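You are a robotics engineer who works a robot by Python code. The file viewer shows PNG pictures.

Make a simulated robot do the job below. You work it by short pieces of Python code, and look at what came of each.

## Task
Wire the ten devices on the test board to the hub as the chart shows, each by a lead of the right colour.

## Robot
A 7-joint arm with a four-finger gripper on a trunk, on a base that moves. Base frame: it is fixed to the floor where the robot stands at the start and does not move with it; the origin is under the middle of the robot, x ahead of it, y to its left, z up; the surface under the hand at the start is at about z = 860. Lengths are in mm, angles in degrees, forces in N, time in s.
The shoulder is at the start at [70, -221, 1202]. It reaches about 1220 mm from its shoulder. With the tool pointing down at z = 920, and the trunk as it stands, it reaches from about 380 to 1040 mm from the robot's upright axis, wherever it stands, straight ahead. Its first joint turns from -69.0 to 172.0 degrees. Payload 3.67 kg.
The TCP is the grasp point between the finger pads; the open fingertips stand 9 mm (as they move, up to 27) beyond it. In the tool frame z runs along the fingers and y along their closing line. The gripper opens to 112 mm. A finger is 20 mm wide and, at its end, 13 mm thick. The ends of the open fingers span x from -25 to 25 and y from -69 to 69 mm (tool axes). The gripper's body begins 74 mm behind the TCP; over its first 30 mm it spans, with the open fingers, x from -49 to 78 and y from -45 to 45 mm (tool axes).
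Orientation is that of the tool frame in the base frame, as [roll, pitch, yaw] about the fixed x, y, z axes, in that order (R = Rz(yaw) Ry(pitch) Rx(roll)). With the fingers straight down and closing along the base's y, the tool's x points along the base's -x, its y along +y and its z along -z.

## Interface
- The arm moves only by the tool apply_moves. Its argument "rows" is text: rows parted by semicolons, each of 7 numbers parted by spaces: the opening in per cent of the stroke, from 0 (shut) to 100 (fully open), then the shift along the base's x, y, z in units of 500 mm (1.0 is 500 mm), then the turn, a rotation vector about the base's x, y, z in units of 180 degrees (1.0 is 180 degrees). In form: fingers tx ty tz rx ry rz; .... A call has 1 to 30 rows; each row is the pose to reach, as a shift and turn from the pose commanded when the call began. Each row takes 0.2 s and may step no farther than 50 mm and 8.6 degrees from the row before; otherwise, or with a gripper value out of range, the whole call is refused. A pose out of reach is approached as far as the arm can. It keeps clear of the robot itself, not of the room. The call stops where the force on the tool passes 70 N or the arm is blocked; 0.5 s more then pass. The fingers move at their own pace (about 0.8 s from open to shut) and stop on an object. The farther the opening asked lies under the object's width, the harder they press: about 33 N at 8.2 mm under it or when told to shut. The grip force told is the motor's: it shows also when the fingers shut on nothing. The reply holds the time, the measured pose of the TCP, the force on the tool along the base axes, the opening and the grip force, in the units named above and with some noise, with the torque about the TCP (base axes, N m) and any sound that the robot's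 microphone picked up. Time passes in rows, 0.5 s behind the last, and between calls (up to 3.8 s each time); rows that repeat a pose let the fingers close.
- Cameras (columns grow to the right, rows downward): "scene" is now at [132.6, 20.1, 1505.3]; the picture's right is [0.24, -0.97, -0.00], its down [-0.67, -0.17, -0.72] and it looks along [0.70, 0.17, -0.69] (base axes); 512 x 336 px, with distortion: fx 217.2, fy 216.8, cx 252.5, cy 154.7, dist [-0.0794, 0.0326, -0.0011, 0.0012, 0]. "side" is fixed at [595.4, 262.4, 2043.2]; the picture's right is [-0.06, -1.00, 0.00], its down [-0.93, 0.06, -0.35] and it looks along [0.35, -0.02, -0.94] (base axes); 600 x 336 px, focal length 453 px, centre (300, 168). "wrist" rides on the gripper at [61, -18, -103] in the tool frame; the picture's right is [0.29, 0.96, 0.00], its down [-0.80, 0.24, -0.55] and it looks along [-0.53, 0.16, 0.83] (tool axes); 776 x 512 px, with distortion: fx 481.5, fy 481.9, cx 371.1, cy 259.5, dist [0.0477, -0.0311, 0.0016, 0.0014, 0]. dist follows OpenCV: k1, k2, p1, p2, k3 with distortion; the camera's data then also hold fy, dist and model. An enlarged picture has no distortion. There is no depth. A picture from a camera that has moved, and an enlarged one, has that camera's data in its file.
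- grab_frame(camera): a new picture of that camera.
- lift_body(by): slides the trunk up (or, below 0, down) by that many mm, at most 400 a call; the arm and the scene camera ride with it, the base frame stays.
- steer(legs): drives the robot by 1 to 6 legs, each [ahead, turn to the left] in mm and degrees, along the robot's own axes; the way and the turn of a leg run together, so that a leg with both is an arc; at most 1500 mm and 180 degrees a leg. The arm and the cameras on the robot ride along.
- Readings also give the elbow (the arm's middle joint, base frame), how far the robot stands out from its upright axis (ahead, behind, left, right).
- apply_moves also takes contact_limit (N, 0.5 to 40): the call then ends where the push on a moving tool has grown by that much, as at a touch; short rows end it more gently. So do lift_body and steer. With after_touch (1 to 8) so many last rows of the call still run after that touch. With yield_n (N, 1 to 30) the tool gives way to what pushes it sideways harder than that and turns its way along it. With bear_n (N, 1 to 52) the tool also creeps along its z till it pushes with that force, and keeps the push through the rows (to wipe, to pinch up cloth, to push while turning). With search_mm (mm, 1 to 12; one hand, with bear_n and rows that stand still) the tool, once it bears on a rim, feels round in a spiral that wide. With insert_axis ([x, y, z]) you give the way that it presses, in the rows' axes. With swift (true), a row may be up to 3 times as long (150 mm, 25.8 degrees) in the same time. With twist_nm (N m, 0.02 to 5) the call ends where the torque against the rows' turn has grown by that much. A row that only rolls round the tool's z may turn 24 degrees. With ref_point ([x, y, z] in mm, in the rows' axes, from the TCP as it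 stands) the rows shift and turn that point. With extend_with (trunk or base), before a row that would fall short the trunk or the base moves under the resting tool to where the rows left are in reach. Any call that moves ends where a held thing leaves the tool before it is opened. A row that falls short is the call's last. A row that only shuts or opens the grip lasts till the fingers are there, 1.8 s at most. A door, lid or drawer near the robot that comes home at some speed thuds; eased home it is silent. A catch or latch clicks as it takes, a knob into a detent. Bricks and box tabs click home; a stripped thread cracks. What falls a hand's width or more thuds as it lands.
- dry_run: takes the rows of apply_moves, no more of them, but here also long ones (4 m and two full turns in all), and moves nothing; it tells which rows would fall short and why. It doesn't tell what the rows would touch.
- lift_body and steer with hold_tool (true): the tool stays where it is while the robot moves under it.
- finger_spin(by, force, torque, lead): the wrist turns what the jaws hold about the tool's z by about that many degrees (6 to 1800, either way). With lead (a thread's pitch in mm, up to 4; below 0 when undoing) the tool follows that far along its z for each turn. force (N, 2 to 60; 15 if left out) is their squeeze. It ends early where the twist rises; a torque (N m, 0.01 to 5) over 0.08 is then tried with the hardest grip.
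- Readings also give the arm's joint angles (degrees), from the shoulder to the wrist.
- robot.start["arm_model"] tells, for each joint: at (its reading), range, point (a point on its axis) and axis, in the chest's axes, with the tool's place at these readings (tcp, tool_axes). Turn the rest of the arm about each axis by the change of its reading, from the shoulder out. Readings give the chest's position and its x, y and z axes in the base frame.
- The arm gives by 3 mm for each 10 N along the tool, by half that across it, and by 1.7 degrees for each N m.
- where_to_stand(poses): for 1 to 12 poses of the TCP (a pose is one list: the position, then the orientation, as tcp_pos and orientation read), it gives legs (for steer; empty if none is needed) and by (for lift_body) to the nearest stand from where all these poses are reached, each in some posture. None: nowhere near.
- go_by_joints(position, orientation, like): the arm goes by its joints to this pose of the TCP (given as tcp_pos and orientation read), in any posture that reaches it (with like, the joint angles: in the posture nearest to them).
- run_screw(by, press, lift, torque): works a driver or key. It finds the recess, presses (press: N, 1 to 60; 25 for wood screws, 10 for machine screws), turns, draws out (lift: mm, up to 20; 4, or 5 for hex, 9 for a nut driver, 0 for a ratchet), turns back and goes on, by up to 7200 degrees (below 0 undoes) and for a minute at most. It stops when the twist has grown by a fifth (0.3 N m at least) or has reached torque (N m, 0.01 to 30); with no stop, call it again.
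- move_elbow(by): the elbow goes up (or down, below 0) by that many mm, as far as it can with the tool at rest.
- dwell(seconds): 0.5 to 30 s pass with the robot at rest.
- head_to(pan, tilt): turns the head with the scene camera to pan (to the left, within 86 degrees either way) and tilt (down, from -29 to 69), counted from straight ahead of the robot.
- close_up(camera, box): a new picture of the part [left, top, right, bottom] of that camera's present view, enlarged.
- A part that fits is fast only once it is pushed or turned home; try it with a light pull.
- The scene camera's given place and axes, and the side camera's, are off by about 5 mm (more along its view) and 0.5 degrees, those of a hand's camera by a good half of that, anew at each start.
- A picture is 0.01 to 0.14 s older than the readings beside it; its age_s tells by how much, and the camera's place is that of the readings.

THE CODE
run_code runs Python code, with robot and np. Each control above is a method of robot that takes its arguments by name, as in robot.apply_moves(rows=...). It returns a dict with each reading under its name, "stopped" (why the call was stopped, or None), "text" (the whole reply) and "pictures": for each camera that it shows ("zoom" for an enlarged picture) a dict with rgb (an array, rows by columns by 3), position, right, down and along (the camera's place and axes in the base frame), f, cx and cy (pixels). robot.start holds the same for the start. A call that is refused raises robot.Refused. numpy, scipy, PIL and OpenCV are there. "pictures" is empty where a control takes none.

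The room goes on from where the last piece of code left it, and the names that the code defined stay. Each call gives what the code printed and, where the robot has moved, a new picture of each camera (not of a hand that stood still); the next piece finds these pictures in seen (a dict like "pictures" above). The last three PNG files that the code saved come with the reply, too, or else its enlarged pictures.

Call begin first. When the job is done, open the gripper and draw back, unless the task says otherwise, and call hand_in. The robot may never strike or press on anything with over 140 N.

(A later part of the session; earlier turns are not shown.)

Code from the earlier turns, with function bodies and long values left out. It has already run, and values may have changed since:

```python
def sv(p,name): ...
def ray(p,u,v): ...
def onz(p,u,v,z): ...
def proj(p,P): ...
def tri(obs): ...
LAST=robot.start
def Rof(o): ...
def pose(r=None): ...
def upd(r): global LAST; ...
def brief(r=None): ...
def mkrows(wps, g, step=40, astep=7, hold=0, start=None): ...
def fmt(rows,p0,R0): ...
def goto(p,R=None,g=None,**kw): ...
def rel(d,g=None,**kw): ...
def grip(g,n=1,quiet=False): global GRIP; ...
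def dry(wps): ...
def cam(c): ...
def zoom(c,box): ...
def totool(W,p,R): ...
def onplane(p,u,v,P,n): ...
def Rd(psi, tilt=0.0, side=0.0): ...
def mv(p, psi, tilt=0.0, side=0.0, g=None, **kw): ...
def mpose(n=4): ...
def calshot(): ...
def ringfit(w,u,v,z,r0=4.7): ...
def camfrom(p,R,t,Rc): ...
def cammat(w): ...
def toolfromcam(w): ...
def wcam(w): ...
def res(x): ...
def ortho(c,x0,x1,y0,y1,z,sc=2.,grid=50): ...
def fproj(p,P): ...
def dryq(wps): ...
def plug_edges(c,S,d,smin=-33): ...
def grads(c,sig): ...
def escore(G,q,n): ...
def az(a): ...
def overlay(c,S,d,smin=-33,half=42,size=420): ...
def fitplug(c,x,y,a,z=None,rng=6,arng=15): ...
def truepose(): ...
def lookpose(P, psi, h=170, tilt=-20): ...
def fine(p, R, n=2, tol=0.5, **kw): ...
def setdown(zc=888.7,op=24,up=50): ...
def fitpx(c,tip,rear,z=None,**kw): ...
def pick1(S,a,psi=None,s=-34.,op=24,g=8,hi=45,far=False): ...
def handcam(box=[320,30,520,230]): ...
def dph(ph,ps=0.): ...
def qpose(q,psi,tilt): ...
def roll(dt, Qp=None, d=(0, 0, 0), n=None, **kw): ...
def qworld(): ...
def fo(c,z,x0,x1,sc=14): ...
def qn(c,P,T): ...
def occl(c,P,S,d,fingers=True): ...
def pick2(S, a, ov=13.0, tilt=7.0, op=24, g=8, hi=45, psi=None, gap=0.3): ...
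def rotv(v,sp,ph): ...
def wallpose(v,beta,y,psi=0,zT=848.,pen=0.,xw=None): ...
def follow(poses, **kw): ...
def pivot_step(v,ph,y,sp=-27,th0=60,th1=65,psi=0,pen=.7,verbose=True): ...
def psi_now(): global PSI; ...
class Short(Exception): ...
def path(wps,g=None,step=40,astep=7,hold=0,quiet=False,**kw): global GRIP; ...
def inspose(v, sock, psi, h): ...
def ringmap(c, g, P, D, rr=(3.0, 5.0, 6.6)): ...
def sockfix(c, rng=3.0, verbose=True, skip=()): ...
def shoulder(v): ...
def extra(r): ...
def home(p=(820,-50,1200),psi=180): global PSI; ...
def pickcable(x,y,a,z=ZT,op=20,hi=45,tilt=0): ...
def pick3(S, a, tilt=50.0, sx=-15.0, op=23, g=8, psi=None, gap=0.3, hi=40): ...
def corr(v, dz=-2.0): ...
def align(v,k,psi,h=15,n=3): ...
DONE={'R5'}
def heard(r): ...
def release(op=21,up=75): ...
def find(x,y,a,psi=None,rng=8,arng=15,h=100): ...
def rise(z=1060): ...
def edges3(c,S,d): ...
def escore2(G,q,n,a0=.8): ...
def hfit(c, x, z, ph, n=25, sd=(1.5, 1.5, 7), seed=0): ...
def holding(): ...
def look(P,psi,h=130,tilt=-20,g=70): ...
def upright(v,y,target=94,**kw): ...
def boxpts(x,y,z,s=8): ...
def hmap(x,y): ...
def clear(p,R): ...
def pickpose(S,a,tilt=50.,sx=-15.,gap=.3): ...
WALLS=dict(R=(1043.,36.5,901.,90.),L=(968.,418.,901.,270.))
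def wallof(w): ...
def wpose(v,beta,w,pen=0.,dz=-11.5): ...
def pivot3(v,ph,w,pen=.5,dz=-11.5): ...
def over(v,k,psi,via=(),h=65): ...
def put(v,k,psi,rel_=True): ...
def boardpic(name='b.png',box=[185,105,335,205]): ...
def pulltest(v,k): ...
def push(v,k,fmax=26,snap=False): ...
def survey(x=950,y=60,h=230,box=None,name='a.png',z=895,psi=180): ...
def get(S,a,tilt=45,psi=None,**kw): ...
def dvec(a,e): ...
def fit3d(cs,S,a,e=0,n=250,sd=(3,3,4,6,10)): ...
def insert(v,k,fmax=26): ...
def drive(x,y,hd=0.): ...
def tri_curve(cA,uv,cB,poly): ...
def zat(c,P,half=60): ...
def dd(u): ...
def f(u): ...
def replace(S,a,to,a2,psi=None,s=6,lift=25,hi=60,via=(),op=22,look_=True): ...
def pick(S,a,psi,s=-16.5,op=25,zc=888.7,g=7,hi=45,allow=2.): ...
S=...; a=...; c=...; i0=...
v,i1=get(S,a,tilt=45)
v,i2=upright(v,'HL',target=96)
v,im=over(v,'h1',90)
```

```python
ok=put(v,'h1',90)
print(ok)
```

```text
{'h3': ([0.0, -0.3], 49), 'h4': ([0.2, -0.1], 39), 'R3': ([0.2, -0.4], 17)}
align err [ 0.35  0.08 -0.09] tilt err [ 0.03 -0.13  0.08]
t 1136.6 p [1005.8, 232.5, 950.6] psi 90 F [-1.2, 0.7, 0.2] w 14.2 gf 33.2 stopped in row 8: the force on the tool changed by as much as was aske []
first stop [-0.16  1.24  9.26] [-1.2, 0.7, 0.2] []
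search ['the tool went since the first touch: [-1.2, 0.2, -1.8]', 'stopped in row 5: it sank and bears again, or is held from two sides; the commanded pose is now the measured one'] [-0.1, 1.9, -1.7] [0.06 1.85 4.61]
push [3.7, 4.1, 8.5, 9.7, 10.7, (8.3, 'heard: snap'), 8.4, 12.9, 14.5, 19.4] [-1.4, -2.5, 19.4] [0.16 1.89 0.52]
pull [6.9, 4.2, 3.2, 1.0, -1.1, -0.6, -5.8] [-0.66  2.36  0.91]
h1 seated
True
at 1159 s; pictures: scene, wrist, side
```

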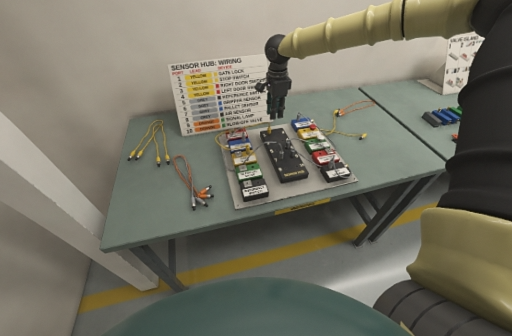

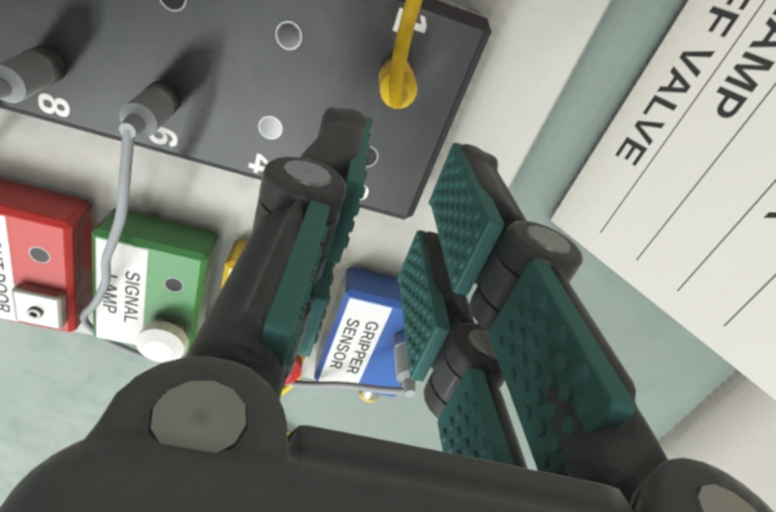

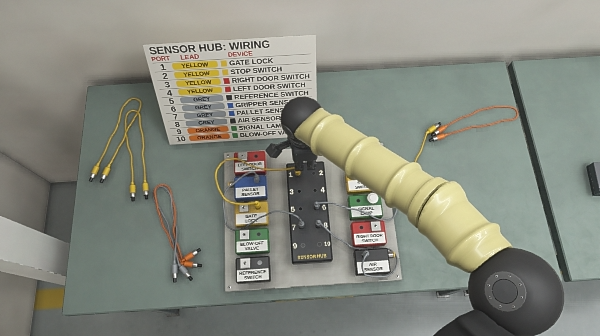

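```python
import inspect
print(WALLS,DONE)
boardpic('b.png')
```

```text
{'R': (1043.0, 36.5, 901.0, 90.0), 'L': (968.0, 418.0, 901.0, 270.0), 'HR': (985.0, 177.5, 901.0, 90.0), 'HL': (995.0, 277.0, 901.0, 270.0)} {'R5', 'h7', 'h6', 'h8', 'L3', 'h1', 'R1', 'L2'}
at 1159 s; pictures: b.png
```

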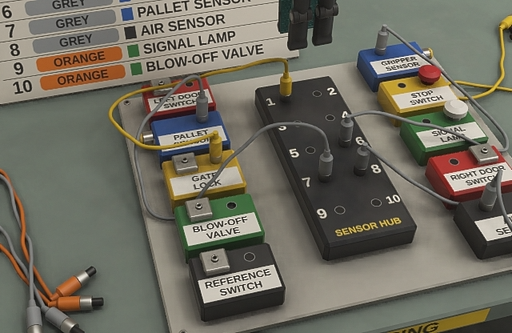

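```python
rise(1120)
c=survey(860,570,h=230,box=(690,1060,440,720),z=866,name='a.png')
```

```text
at 1164 s; pictures: scene, wrist, side, a.png
```

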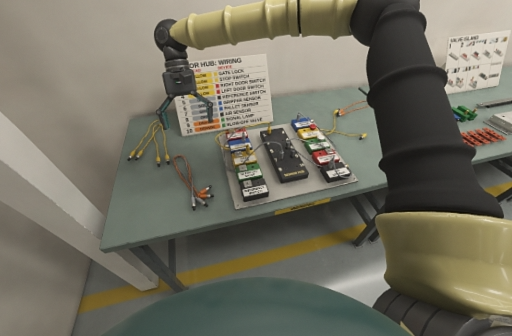

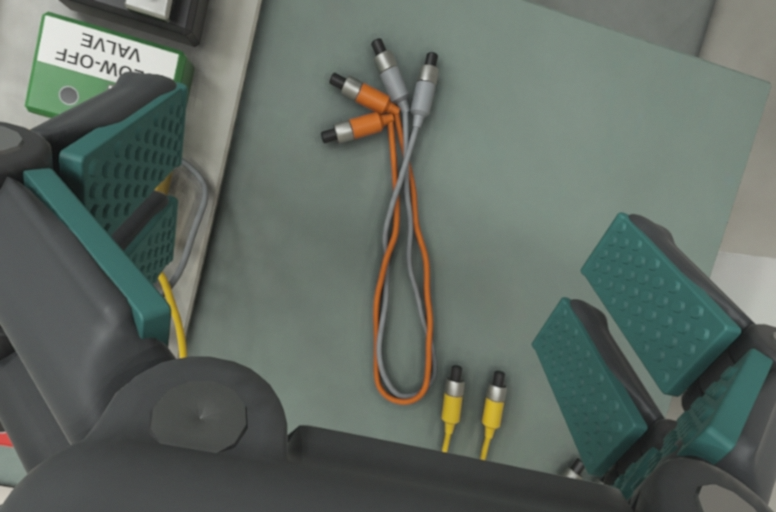

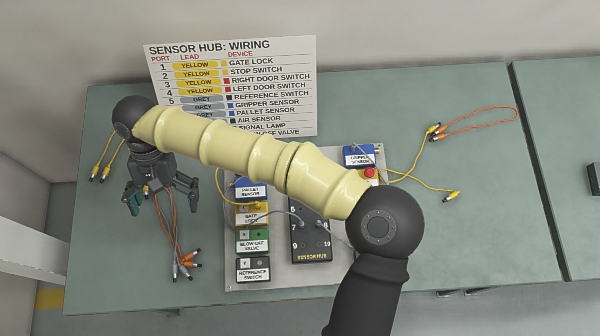

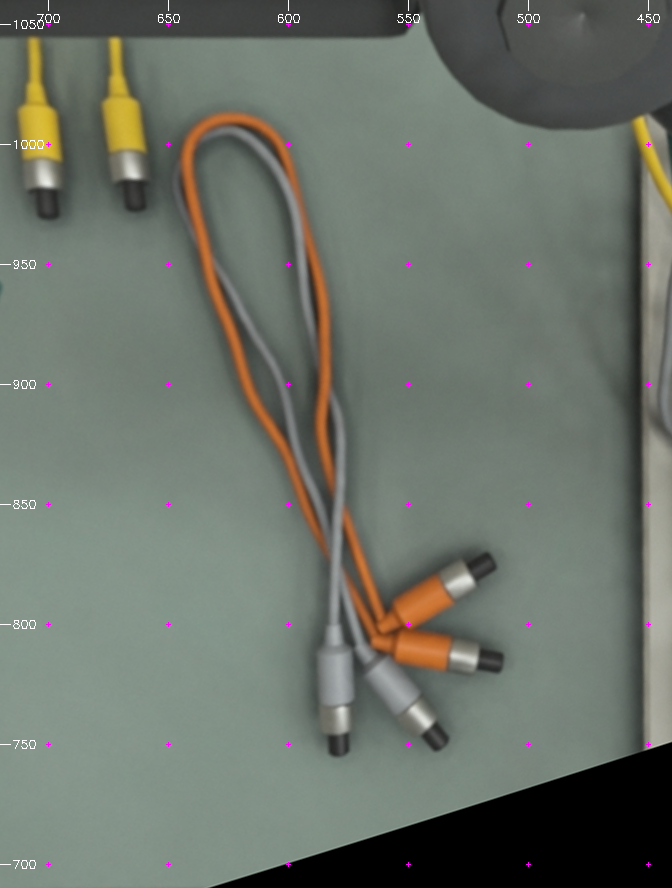

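```python
z1=zoom('wrist',[320,60,470,240]); sv(z1 if isinstance(z1,np.ndarray) else z1['rgb'],'a.png')
z2=zoom('wrist',[330,220,480,420]); sv(z2 if isinstance(z2,np.ndarray) else z2['rgb'],'b.png')
```

```text
at 1164 s; pictures: a.png, b.png
```

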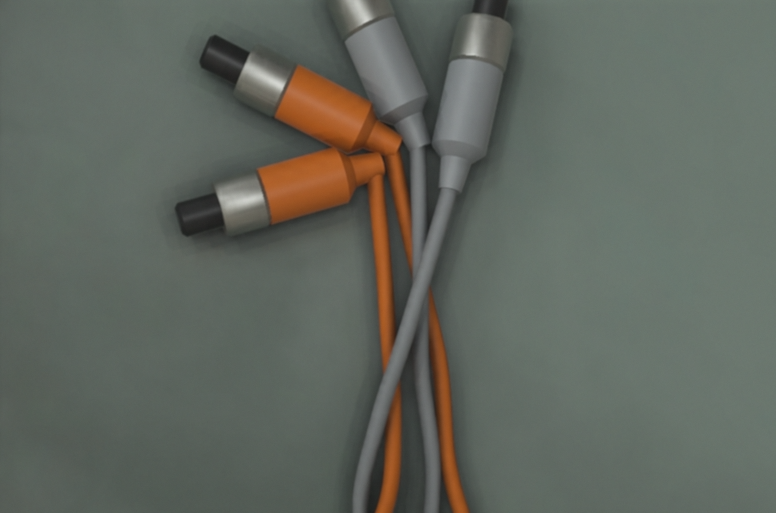

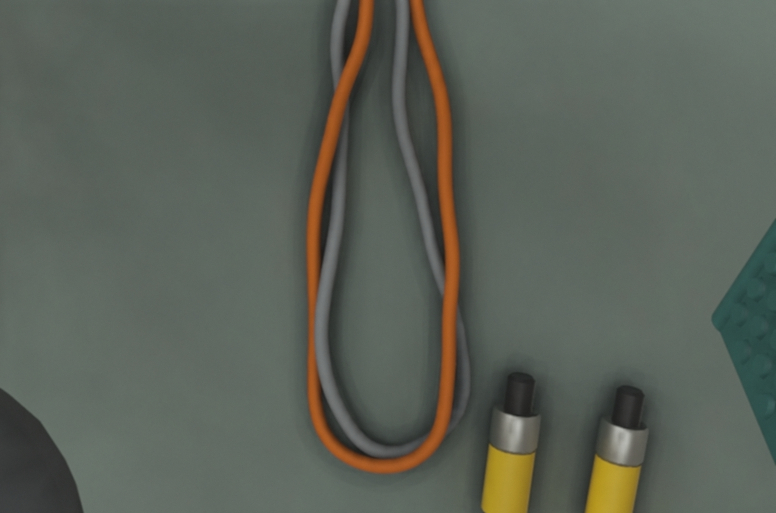

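```python
c,SA,aA=find(756,579,182,psi=180)
SB,aB,sc=fitplug(c,757,543,218,rng=8); print(SB,aB,sc)
SOa,aOa,sc=fitplug(c,823,522,-58,rng=8); print(SOa,aOa,sc)
SOb,aOb,sc=fitplug(c,786,519,-100,rng=8); print(SOb,aOb,sc)
sv(ortho(c,710,900,470,640,868,4,grid=25),'a.png')
```

```text
plug [756.17 578.24 867.2 ] 182.7 1.68
[757.52 541.3  867.2 ] 219.68994422482538 1.5376174524287594
[821.33 523.02 867.2 ] -59.27573805643783 2.1346148591108562
[785.98 520.87 867.2 ] -99.59683096826069 1.6198507638577446
at 1167 s; pictures: scene, wrist, side, a.png
```

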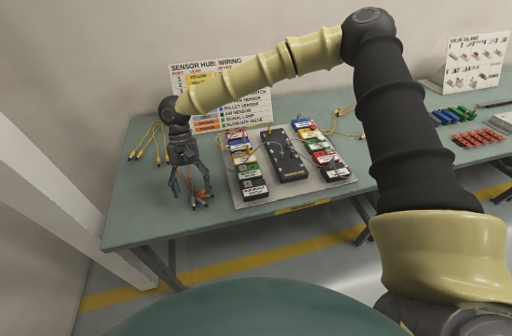

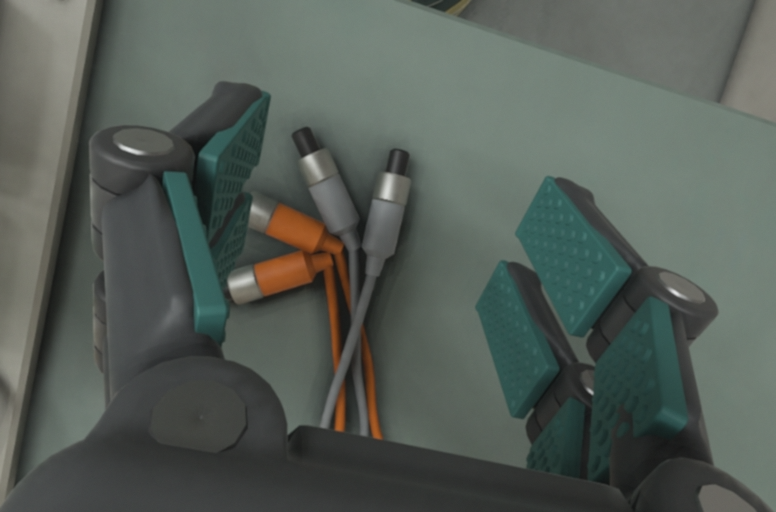

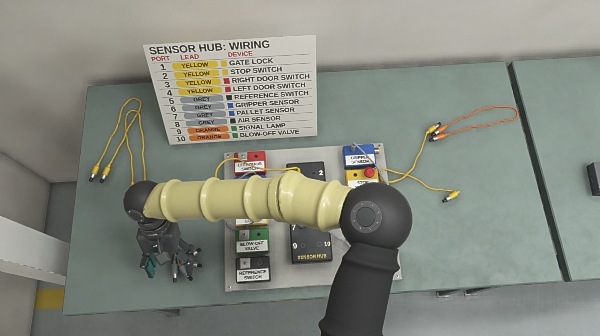

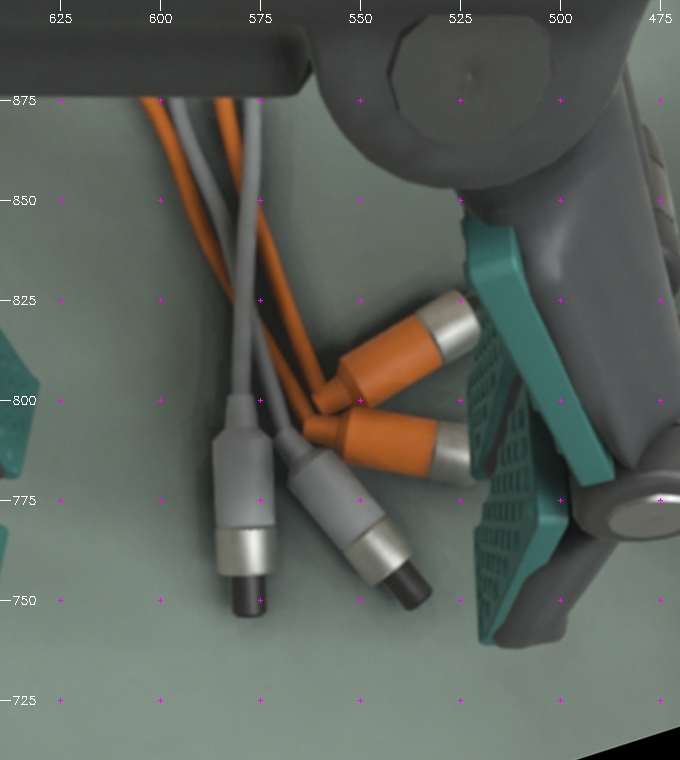

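```python
S0=SA+np.array([0,.7,0])
c,S,a=replace(S0,aA,(872,500),262,psi=aA,s=14,lift=45,op=19,via=[(770,535,930,205),(820,490,930,240)])
sv(ortho(c,740,980,450,660,868,3,grid=25),'a.png')
```

```text
t 1171.4 p [741.9, 578.6, 896.7] psi 182 F [0.2, -0.2, 0.6] w 21.2 gf 0.0 stopped in row 5: the force on the tool changed by as much as was aske []
touched at [0.37 0.71 8.4 ]
Traceback (most recent call last):
  File "code114", line 2, in <module>
    c,S,a=replace(S0,aA,(872,500),262,psi=aA,s=14,lift=45,op=19,via=[(770,535,930,205),(820,490,930,240)])
          ~~~~~~~^^^^^^^^^^^^^^^^^^^^^^^^^^^^^^^^^^^^^^^^^^^^^^^^^^^^^^^^^^^^^^^^^^^^^^^^^^^^^^^^^^^^^^^^^
  File "code105", line 5, in replace
    if not pick(S,a,psi,s=s,op=op,g=7,hi=hi): raise RuntimeError('not down')
                                              ^^^^^^^^^^^^^^^^^^^^^^^^^^^^^^
RuntimeError: not down
at 1171 s; pictures: scene, wrist, side
```

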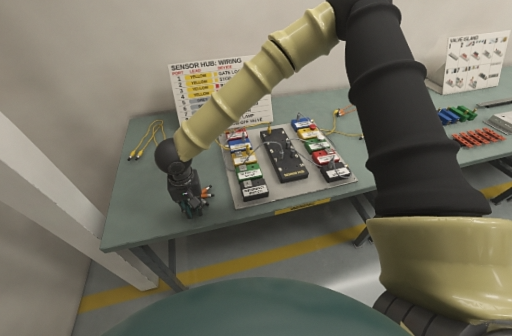

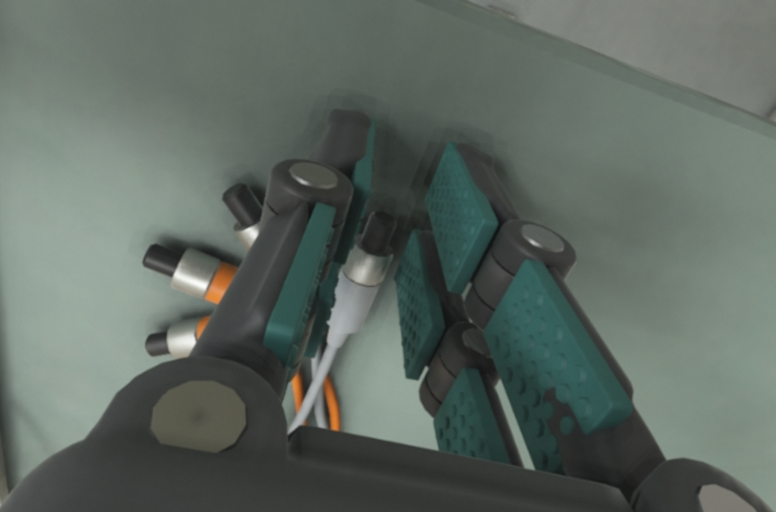

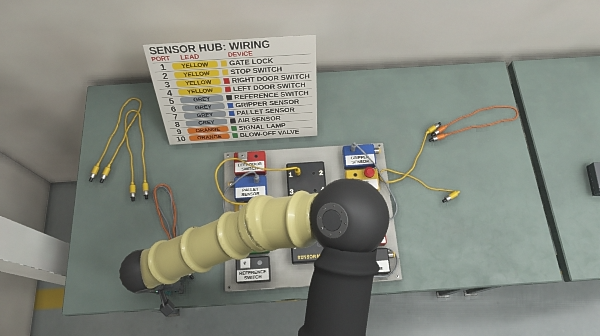

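```python
rel([-1,2.5,1],step=2,quiet=True)
pt,Rt=truepose(); r=rel([0,0,888.7-pt[2]],step=2,contact_limit=5,quiet=True); print(truepose()[0])
if truepose()[0][2]<891:
    grip(7,2); rel([0,0,40],step=12)
```

```text
[741.21 579.67 887.9 ]
t 1174.4 p [740.1, 580.4, 888.6] o [-180.0, 0.2, -177.5] F [-0.7, 0.0, -0.1] T [0.03, -0.01, 0.0] w 14.3 gf 21.0 stop None
t 1175.6 p [738.9, 581.2, 929.0] psi 182 F [0.1, 1.3, -0.6] w 14.3 gf 21.0  []
at 1176 s; pictures: scene, wrist, side
```

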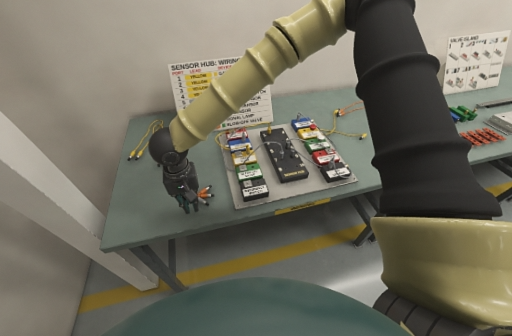

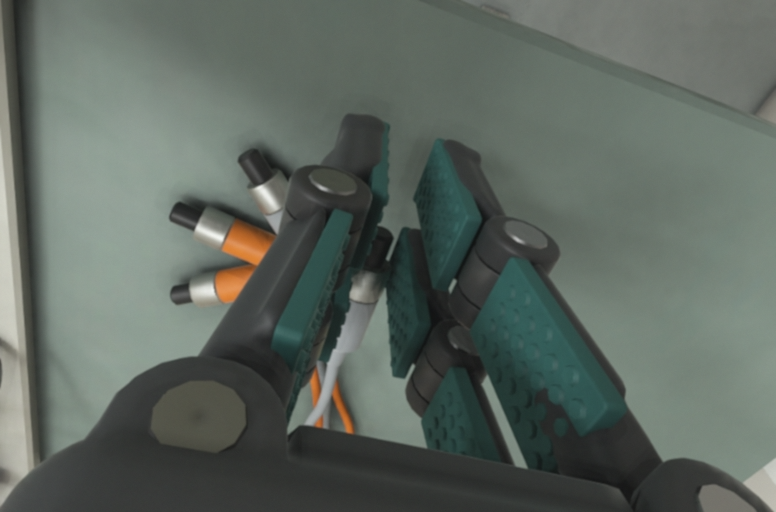

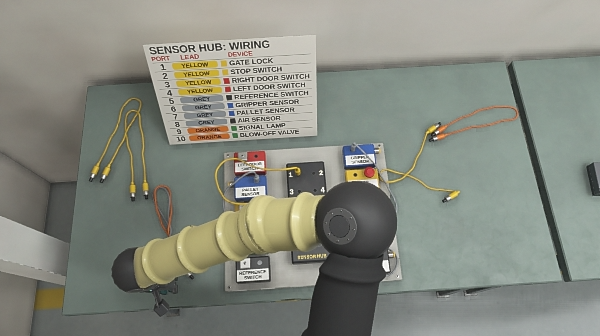

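```python
for w in [(760,530,925,205),(812,488,922,240)]: mv(w[:3],w[3],step=18,quiet=True)
mv(np.r_[872,500,910]+14*az(260),260,step=15,quiet=True)
setdown(op=22); rise(1000)
c=survey(860,560,h=190,box=(720,1040,440,700),z=866,name='a.png')
```

```text
at 1190 s; pictures: scene, wrist, side, a.png
```

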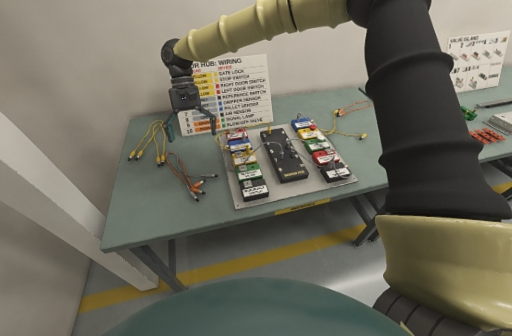

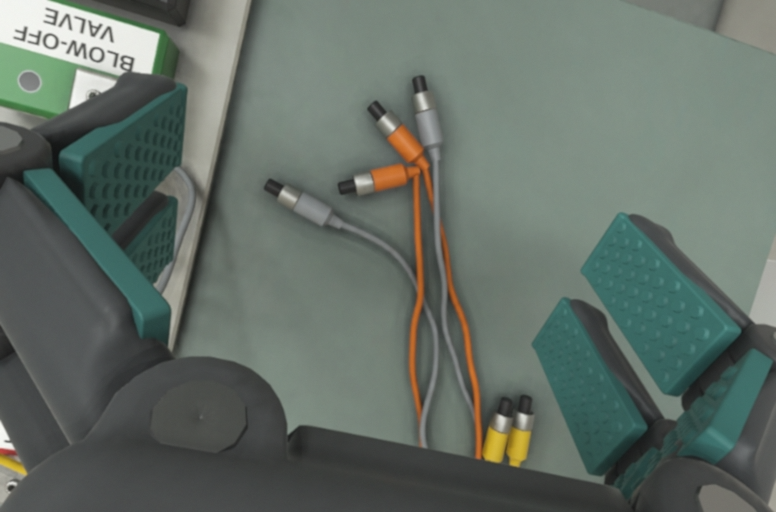

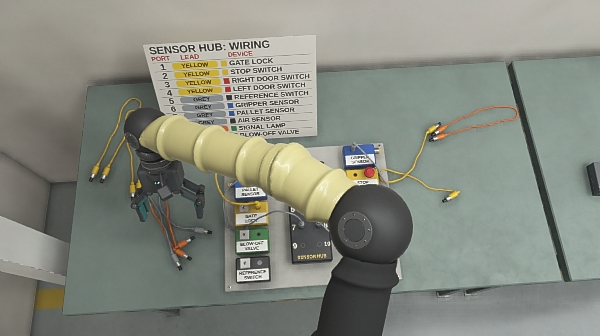

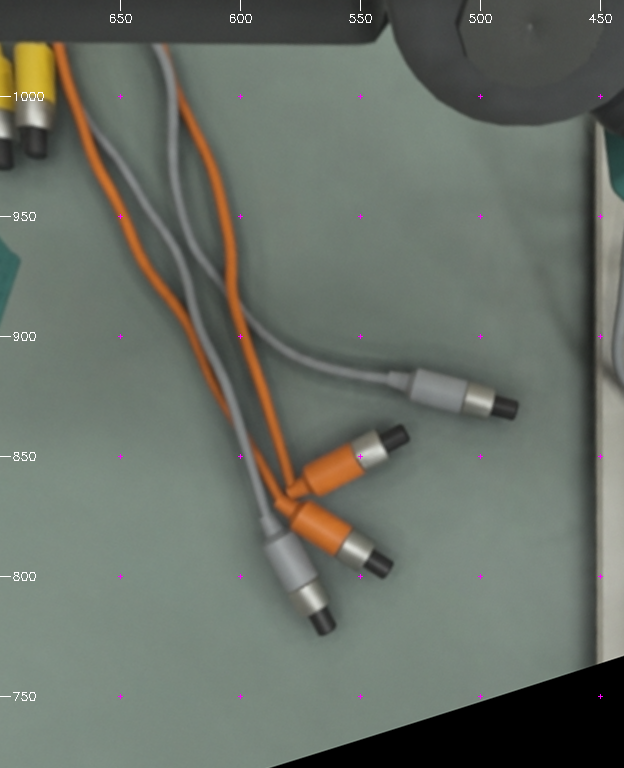

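```python
c=survey(1020,640,h=190,box=(880,1160,520,780),z=866,name='a.png')
```

```text
at 1192 s; pictures: scene, wrist, side, a.png
```

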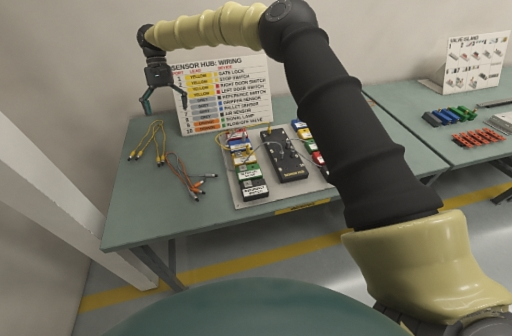

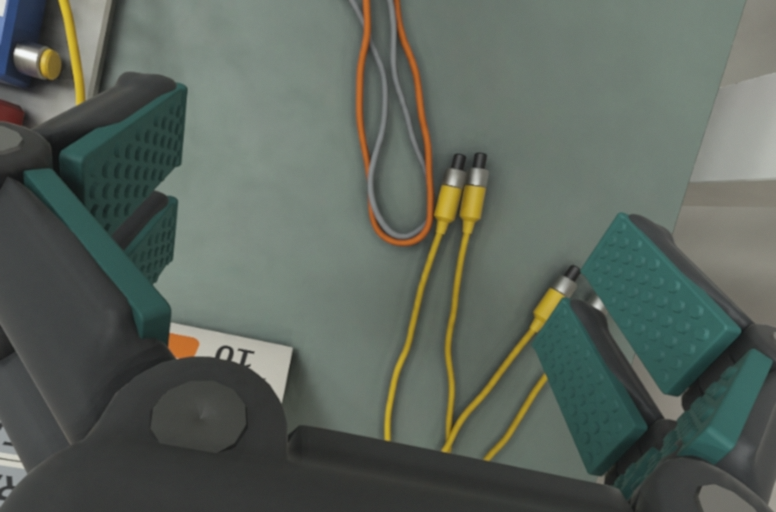

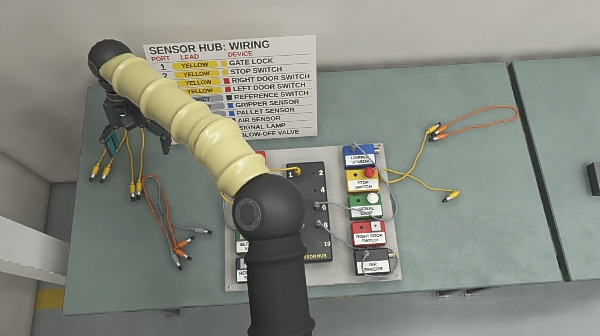

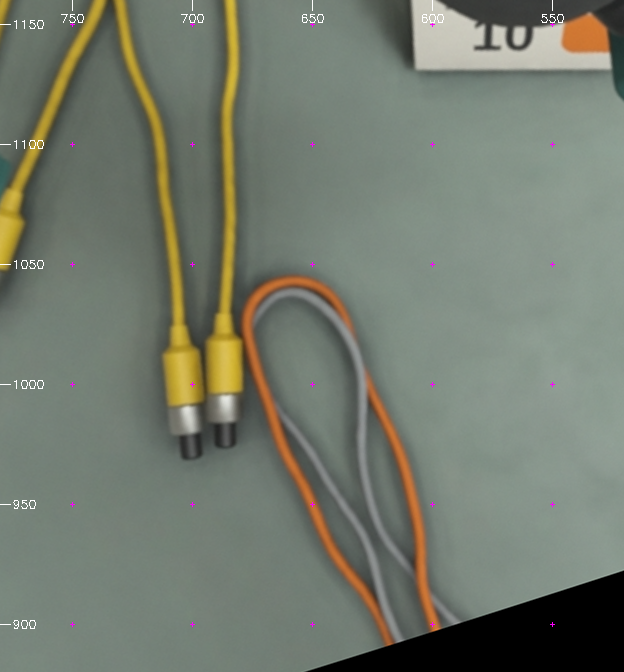

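```python
c,S,a=find(856,538,298,psi=180,rng=10,arng=20)
sv(overlay(c,S,az(a)),'a.png')
print(dry([(np.r_[S[:2],890],Rd(a)),(np.r_[900,580,1050],Rd(240)),(np.r_[880,680,1030],Rd(180)),(np.r_[830,735,900],Rd(110))]))
```

```text
plug [854.79 541.91 867.2 ] 297.5 2.19
every row is in reach
{'stopped': None, 'text': 'every row is in reach', 'every row is in reach': '', 'pictures': {}}
at 1194 s; pictures: scene, wrist, side, a.png
```

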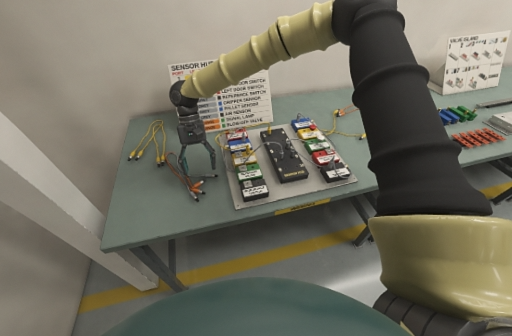

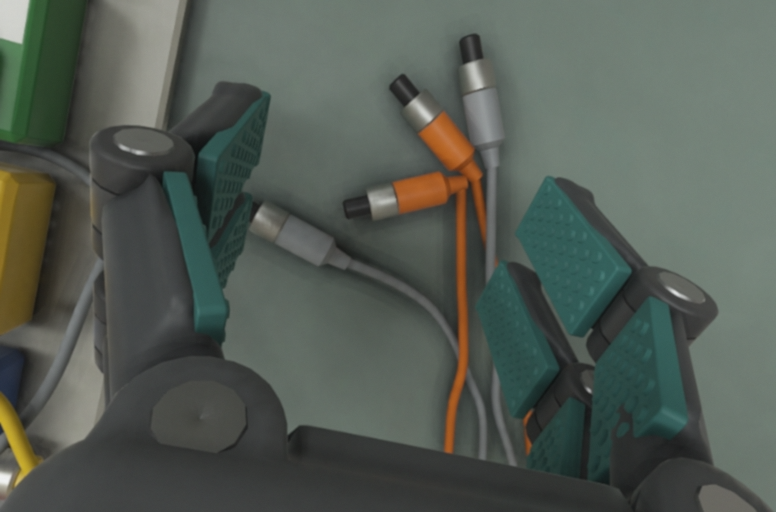

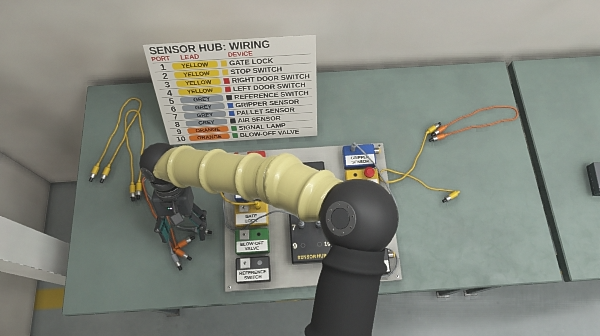

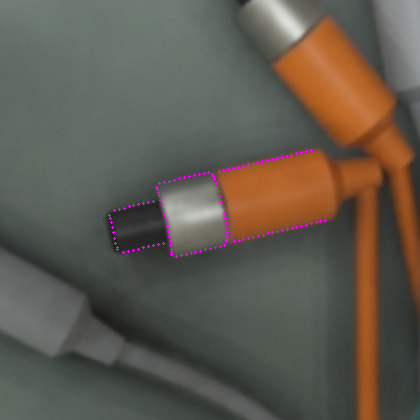

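```python
rise(1020); mv(np.r_[S[:2]-30*az(a)[:2],1020],a-180,30,g=22,quiet=True)
v=pick3(S,a,tilt=38,sx=-8,op=22,g=7); print(v)
if v is not None:
    p0,R0=pose(); goto(p0+[25,10,70],R0,step=15,quiet=True); goto(p0+[75,45,150],R0,step=15)
```

```text
at grip [-0.31  0.14  1.83] True shoulder in hand [ 8.15 -0.08 33.54]
t 1204.0 p [848.4, 555.1, 897.1] o [-179.3, 37.9, 118.0] F [-0.1, -0.4, 1.3] T [-0.02, -0.03, -0.01] w 14.4 gf 19.5 stop None
[  8.15  33.54 142.  ]
t 1207.5 p [921.8, 601.7, 1048.4] psi 118 F [0.5, 0.0, 0.5] w 14.4 gf 19.6  []
at 1207 s; pictures: scene, wrist, side
```

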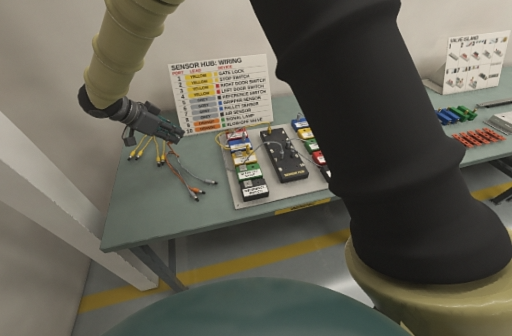

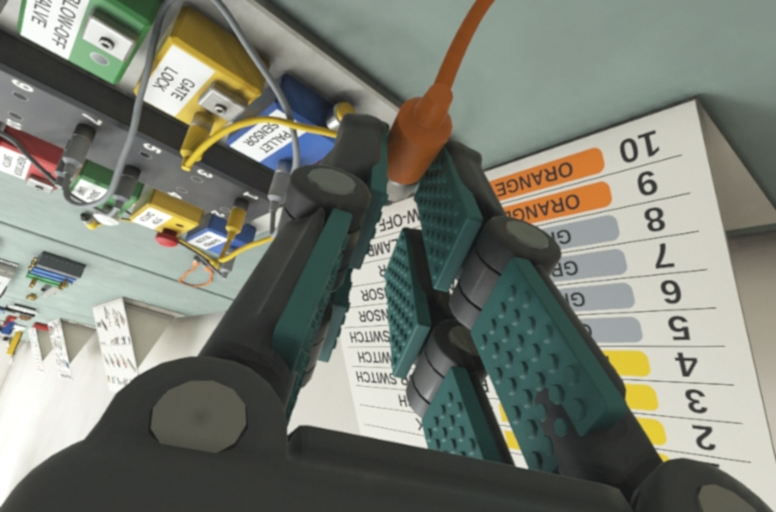

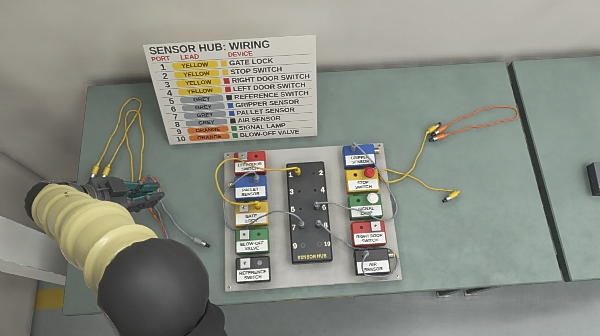

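```python
z1=zoom('scene',[120,110,250,215]); sv(z1 if isinstance(z1,np.ndarray) else z1['rgb'],'a.png')
r=robot.dwell(seconds=.5); print(r['text'])
```

```text
time_s: 1208.0
tcp_pos: [921.8, 601.3, 1048.3]
orientation: [-179.3, 37.9, 118.0]
force: [0.2, -0.6, -0.4]
mean force: [-0.06, -0.25, -0.22]
wrist_torque: [0.04, -0.04, -0.04]
gripper_width: 14.4
gripper_force: 19.1
joint angles: [137.9, -11.3, 40.2, 97.7, -60.5, -71.1, 138.7]
elbow: [654.5, 420.8, 1534.0]
trunk travel left (down, up): [-626.0, 214.0]
robot x, y, heading: [223.9, 512.1, 1.1]
stands out: [736.0, 280.0, 300.0, 300.0]
chest position: [221.6, 512.0, 1177.3]
chest axes: [[0.9999, 0.0123, -0.0002], [-0.0123, 0.9999, 0.0001], [0.0002, -0.0001, 1.0]]
head pan, tilt: [-14.9, 45.1]
at 1208 s; pictures: scene, wrist, side, a.png
```

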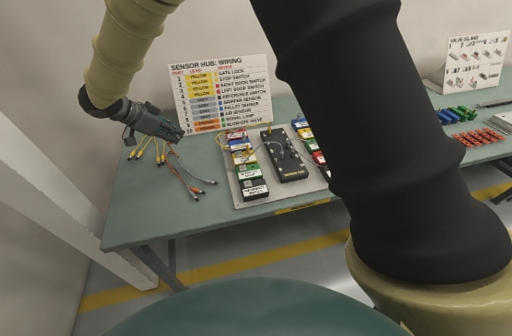

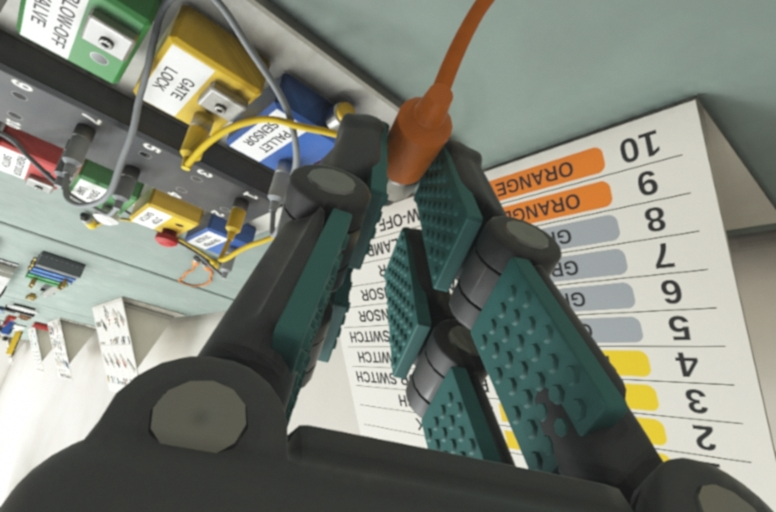

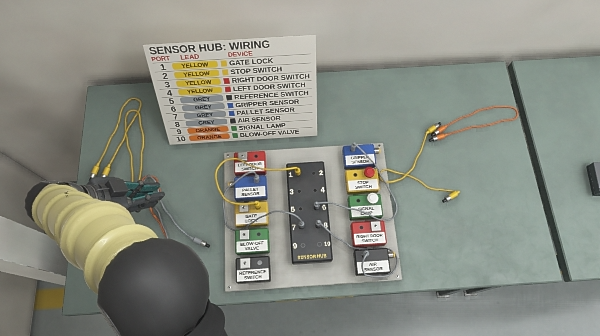

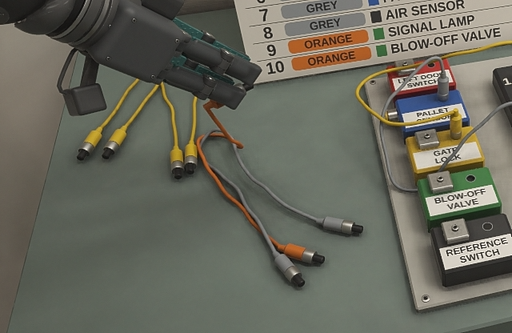

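```python
p0,R0=pose()
path([(np.array([900,660,1030.]),R0),(np.array([840,690,960.]),R0),(np.array([810,695,912.]),R0)],step=15,quiet=True,hold=1)
pt,_=truepose(); rel([0,0,896.5-pt[2]],step=3,contact_limit=3,quiet=True,hold=1)
grip(16,2,True); grip(24,2,True); rel([0,0,60],step=15,quiet=True); rise(1030)
c=survey(880,620,h=230,box=(720,1090,440,800),z=866,name='a.png')
```

```text
t 1213.7 p [809.9, 694.0, 897.5] psi 118 F [0.5, 0.5, 0.8] w 14.4 gf 19.8 stopped in row 7: the force on the tool changed by as much as was aske []
at 1221 s; pictures: scene, wrist, side, a.png
```

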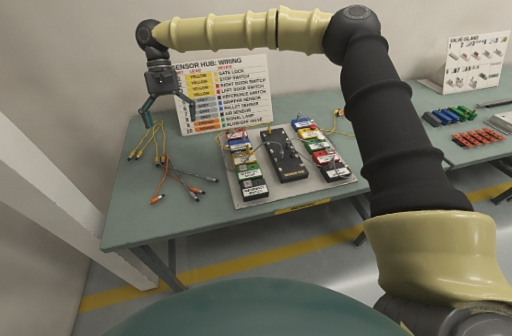

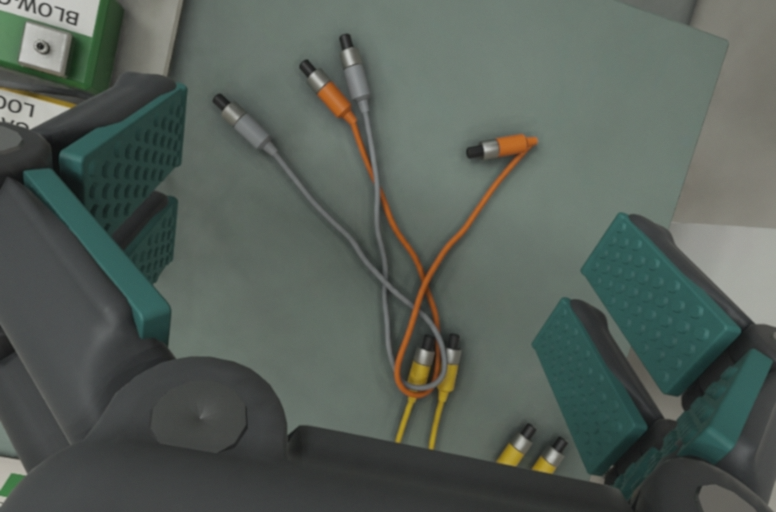

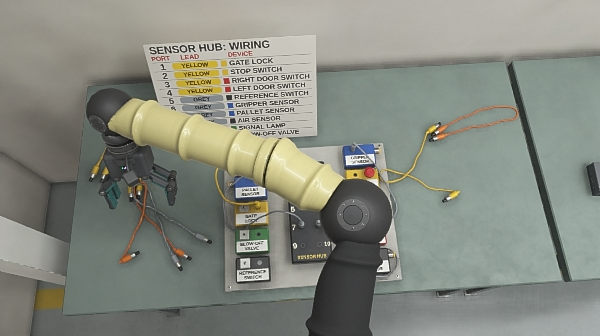

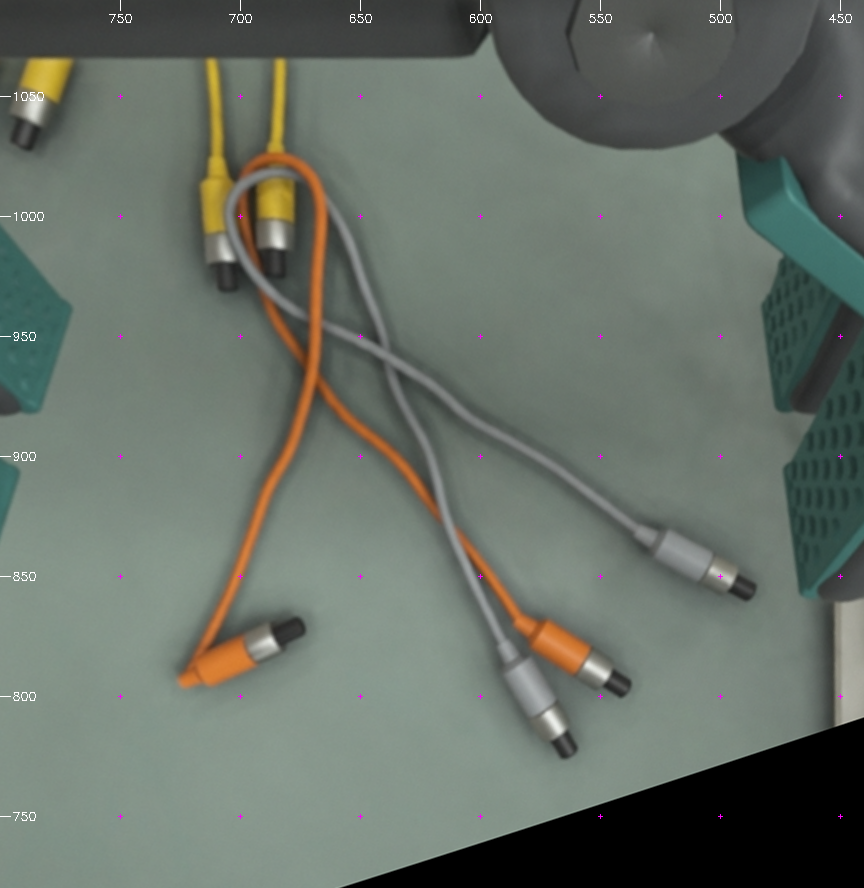

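```python
c,S,a=find(848,495,240,psi=180,rng=10,arng=20)
sv(overlay(c,S,az(a)),'a.png')
for psi in (60,66,72):
    R=Rd(psi,45); p,_=pickpose(S,psi+180,45)
    print(psi); dry([(p+[0,0,130],Rd(130,20)),(p+[0,0,130],Rd(psi,32)),(p+[0,0,60],R),(p,R)])
boardpic('b.png')
```

```text
plug [848.24 495.91 867.2 ] 241.5 1.38
60
every row is in reach
66
every row is in reach
72
every row is in reach
at 1223 s; pictures: scene, wrist, side, a.png, b.png
```

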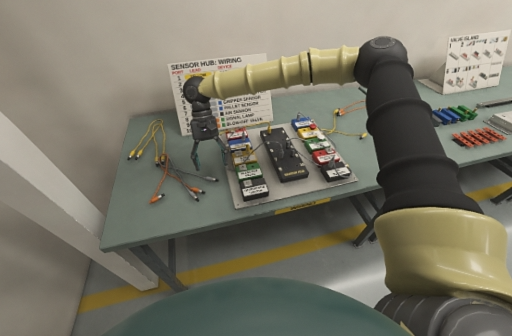

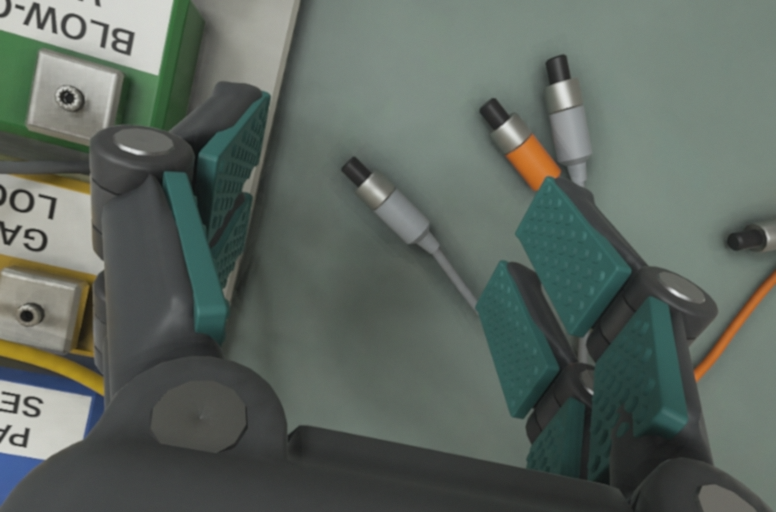

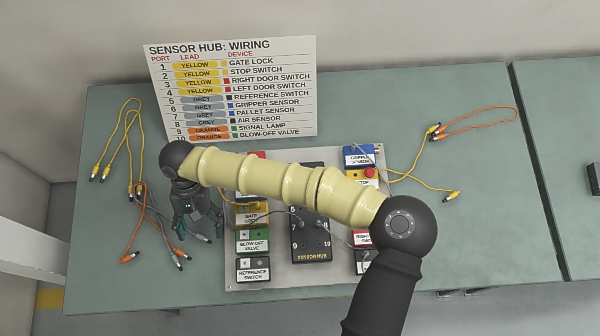

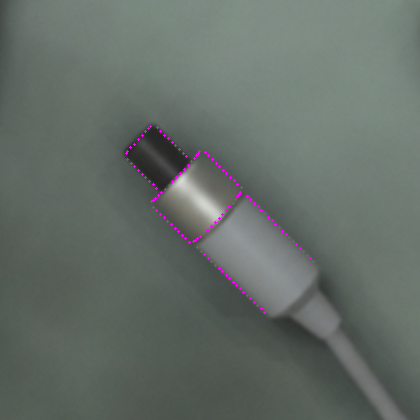

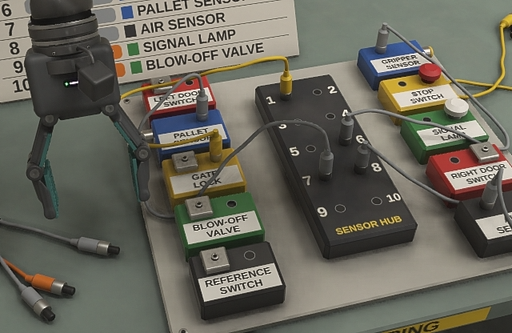

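```python
v,im=get(S,a,tilt=45,psi=63); sv(im,'a.png')
WALLS['L4o']=(813.,418.,901.,270.); WALLS['L5o']=(741.,418.,901.,270.)
print(wpose(v,-5,'L4o')[0], clear(*wpose(v,-5,'L4o')))
```

```text
{'fing': (3.7, [839.0, 530.0, 864.0]), 'body': (31.3, [881.0, 659.0, 891.0])}
at grip [0.1  0.89 1.07] True shoulder in hand [ 4.59 -0.78 38.95]
t 1234.4 p [860.0, 518.8, 896.8] o [179.7, 45.1, 62.4] F [0.3, -1.0, 0.9] T [0.01, -0.01, 0.02] w 14.6 gf 17.8 stop None
hand fit [(0.6, [2.5, 39.4, 134.8]), (0.59, [2.5, 39.5, 134.8]), (0.59, [2.5, 39.5, 134.8])]
expected [  4.59  38.95 135.  ] fit [  2.48  39.45 134.82]
[813.55 421.35 935.73] {'fing': (-0.4, [789.0, 398.0, 912.0]), 'body': (96.5, [769.0, 381.0, 1008.0])}
at 1236 s; pictures: scene, wrist, side, a.png
```

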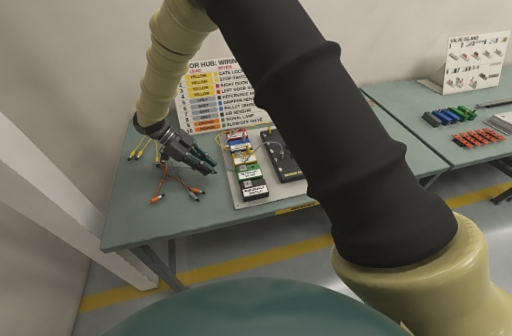

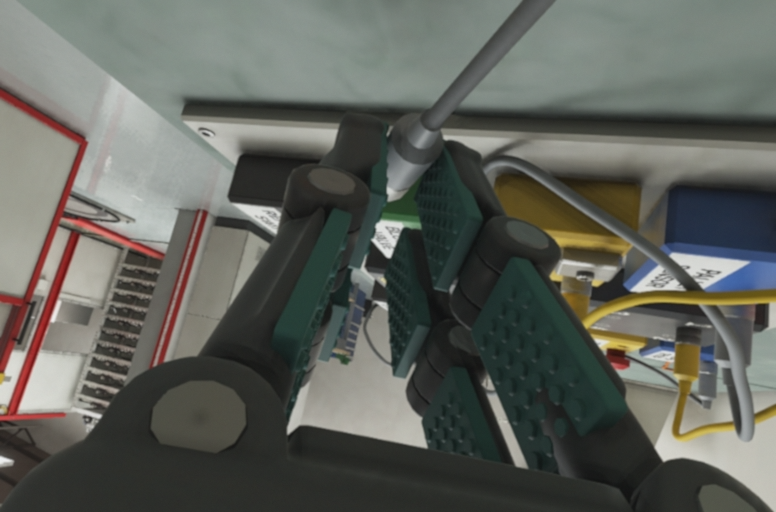

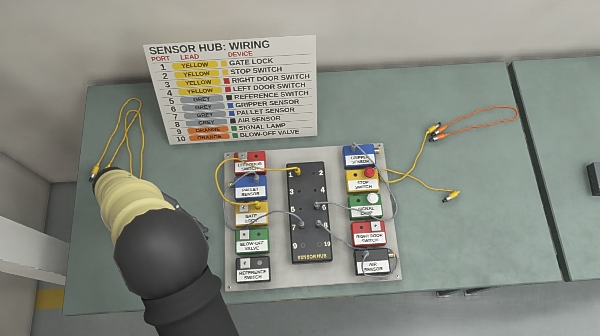

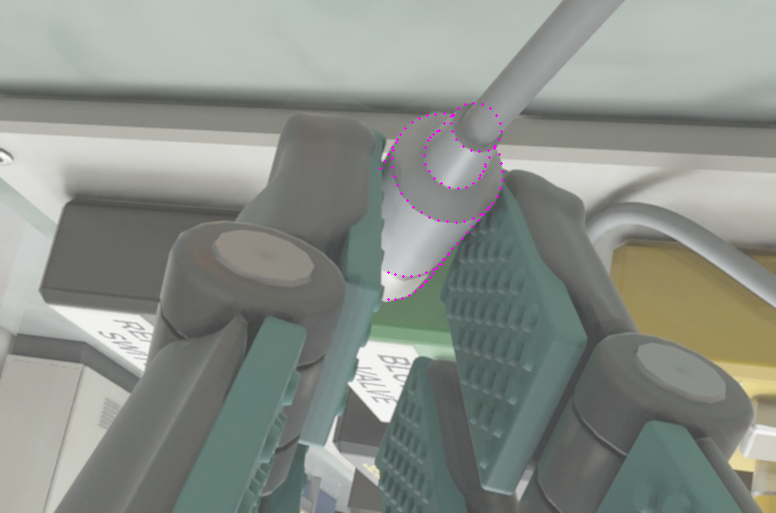

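```python
for x in list(range(730,750,3))+list(range(806,826,3)):
    WALLS['T']=(float(x),418.,901.,270.)
    sp=-(v[1]-25.5)/np.sin(np.radians(v[2]))
    print(x,[clear(*wpose(rotv(v,sp,ph),b,'T'))['fing'] for ph,b in ((135,-5),(115,2),(96,14))])
```

```text
730 [(10.6, [733.0, 398.0, 912.0]), (18.3, [733.0, 421.0, 919.0]), (22.5, [733.0, 419.0, 924.0])]
733 [(10.6, [731.0, 398.0, 912.0]), (18.3, [731.0, 421.0, 919.0]), (22.5, [731.0, 419.0, 924.0])]
736 [(10.6, [734.0, 398.0, 912.0]), (18.3, [734.0, 421.0, 919.0]), (22.5, [734.0, 419.0, 924.0])]
739 [(-0.4, [765.0, 398.0, 912.0]), (7.8, [765.0, 407.0, 920.0]), (13.7, [765.0, 410.0, 926.0])]
742 [(-0.4, [768.0, 398.0, 912.0]), (7.8, [768.0, 407.0, 920.0]), (13.7, [768.0, 410.0, 926.0])]
745 [(-0.4, [766.0, 398.0, 912.0]), (7.8, [766.0, 407.0, 920.0]), (13.7, [766.0, 410.0, 926.0])]
748 [(-0.4, [764.0, 398.0, 912.0]), (7.8, [764.0, 407.0, 920.0]), (13.7, [764.0, 410.0, 926.0])]
806 [(-0.4, [782.0, 398.0, 912.0]), (7.8, [782.0, 407.0, 920.0]), (13.7, [782.0, 410.0, 926.0])]
809 [(-0.4, [785.0, 398.0, 912.0]), (7.8, [785.0, 407.0, 920.0]), (13.7, [785.0, 410.0, 926.0])]
812 [(-0.4, [788.0, 398.0, 912.0]), (7.8, [788.0, 407.0, 920.0]), (13.7, [788.0, 410.0, 926.0])]
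815 [(-0.4, [791.0, 398.0, 912.0]), (7.8, [791.0, 407.0, 920.0]), (13.7, [791.0, 410.0, 926.0])]
818 [(-0.4, [839.0, 398.0, 912.0]), (7.8, [839.0, 407.0, 920.0]), (13.7, [839.0, 410.0, 926.0])]
821 [(-0.4, [837.0, 398.0, 912.0]), (7.8, [837.0, 407.0, 920.0]), (13.7, [837.0, 410.0, 926.0])]
824 [(-0.4, [836.0, 398.0, 912.0]), (7.8, [836.0, 407.0, 920.0]), (13.7, [836.0, 410.0, 926.0])]
at 1236 s; pictures: none, as the robot has not moved
```

```python
WALLS['L4o']=(814.,418.,901.,270.)
mv([835,480,985],80,20,step=18,quiet=True)
v,im=upright(v,'L4o',dz=-10.5); sv(im,'a.png'); print(v)
```

```text
F [-0.8, -0.1, -0.2] 14.6 4.6
hand fit [(0.59, [16.7, 45.8, 94.2]), (0.59, [16.7, 45.8, 94.2]), (0.59, [16.7, 45.9, 94.2])]
wanted [14.98 45.12 94.  ] got [16.71 45.8  94.16]
hand fit [(0.54, [16.5, 45.6, 94.3]), (0.54, [16.6, 45.6, 94.3]), (0.54, [16.6, 45.6, 94.3])]
[16.55 45.55 94.33]
at 1250 s; pictures: scene, wrist, side, a.png
```

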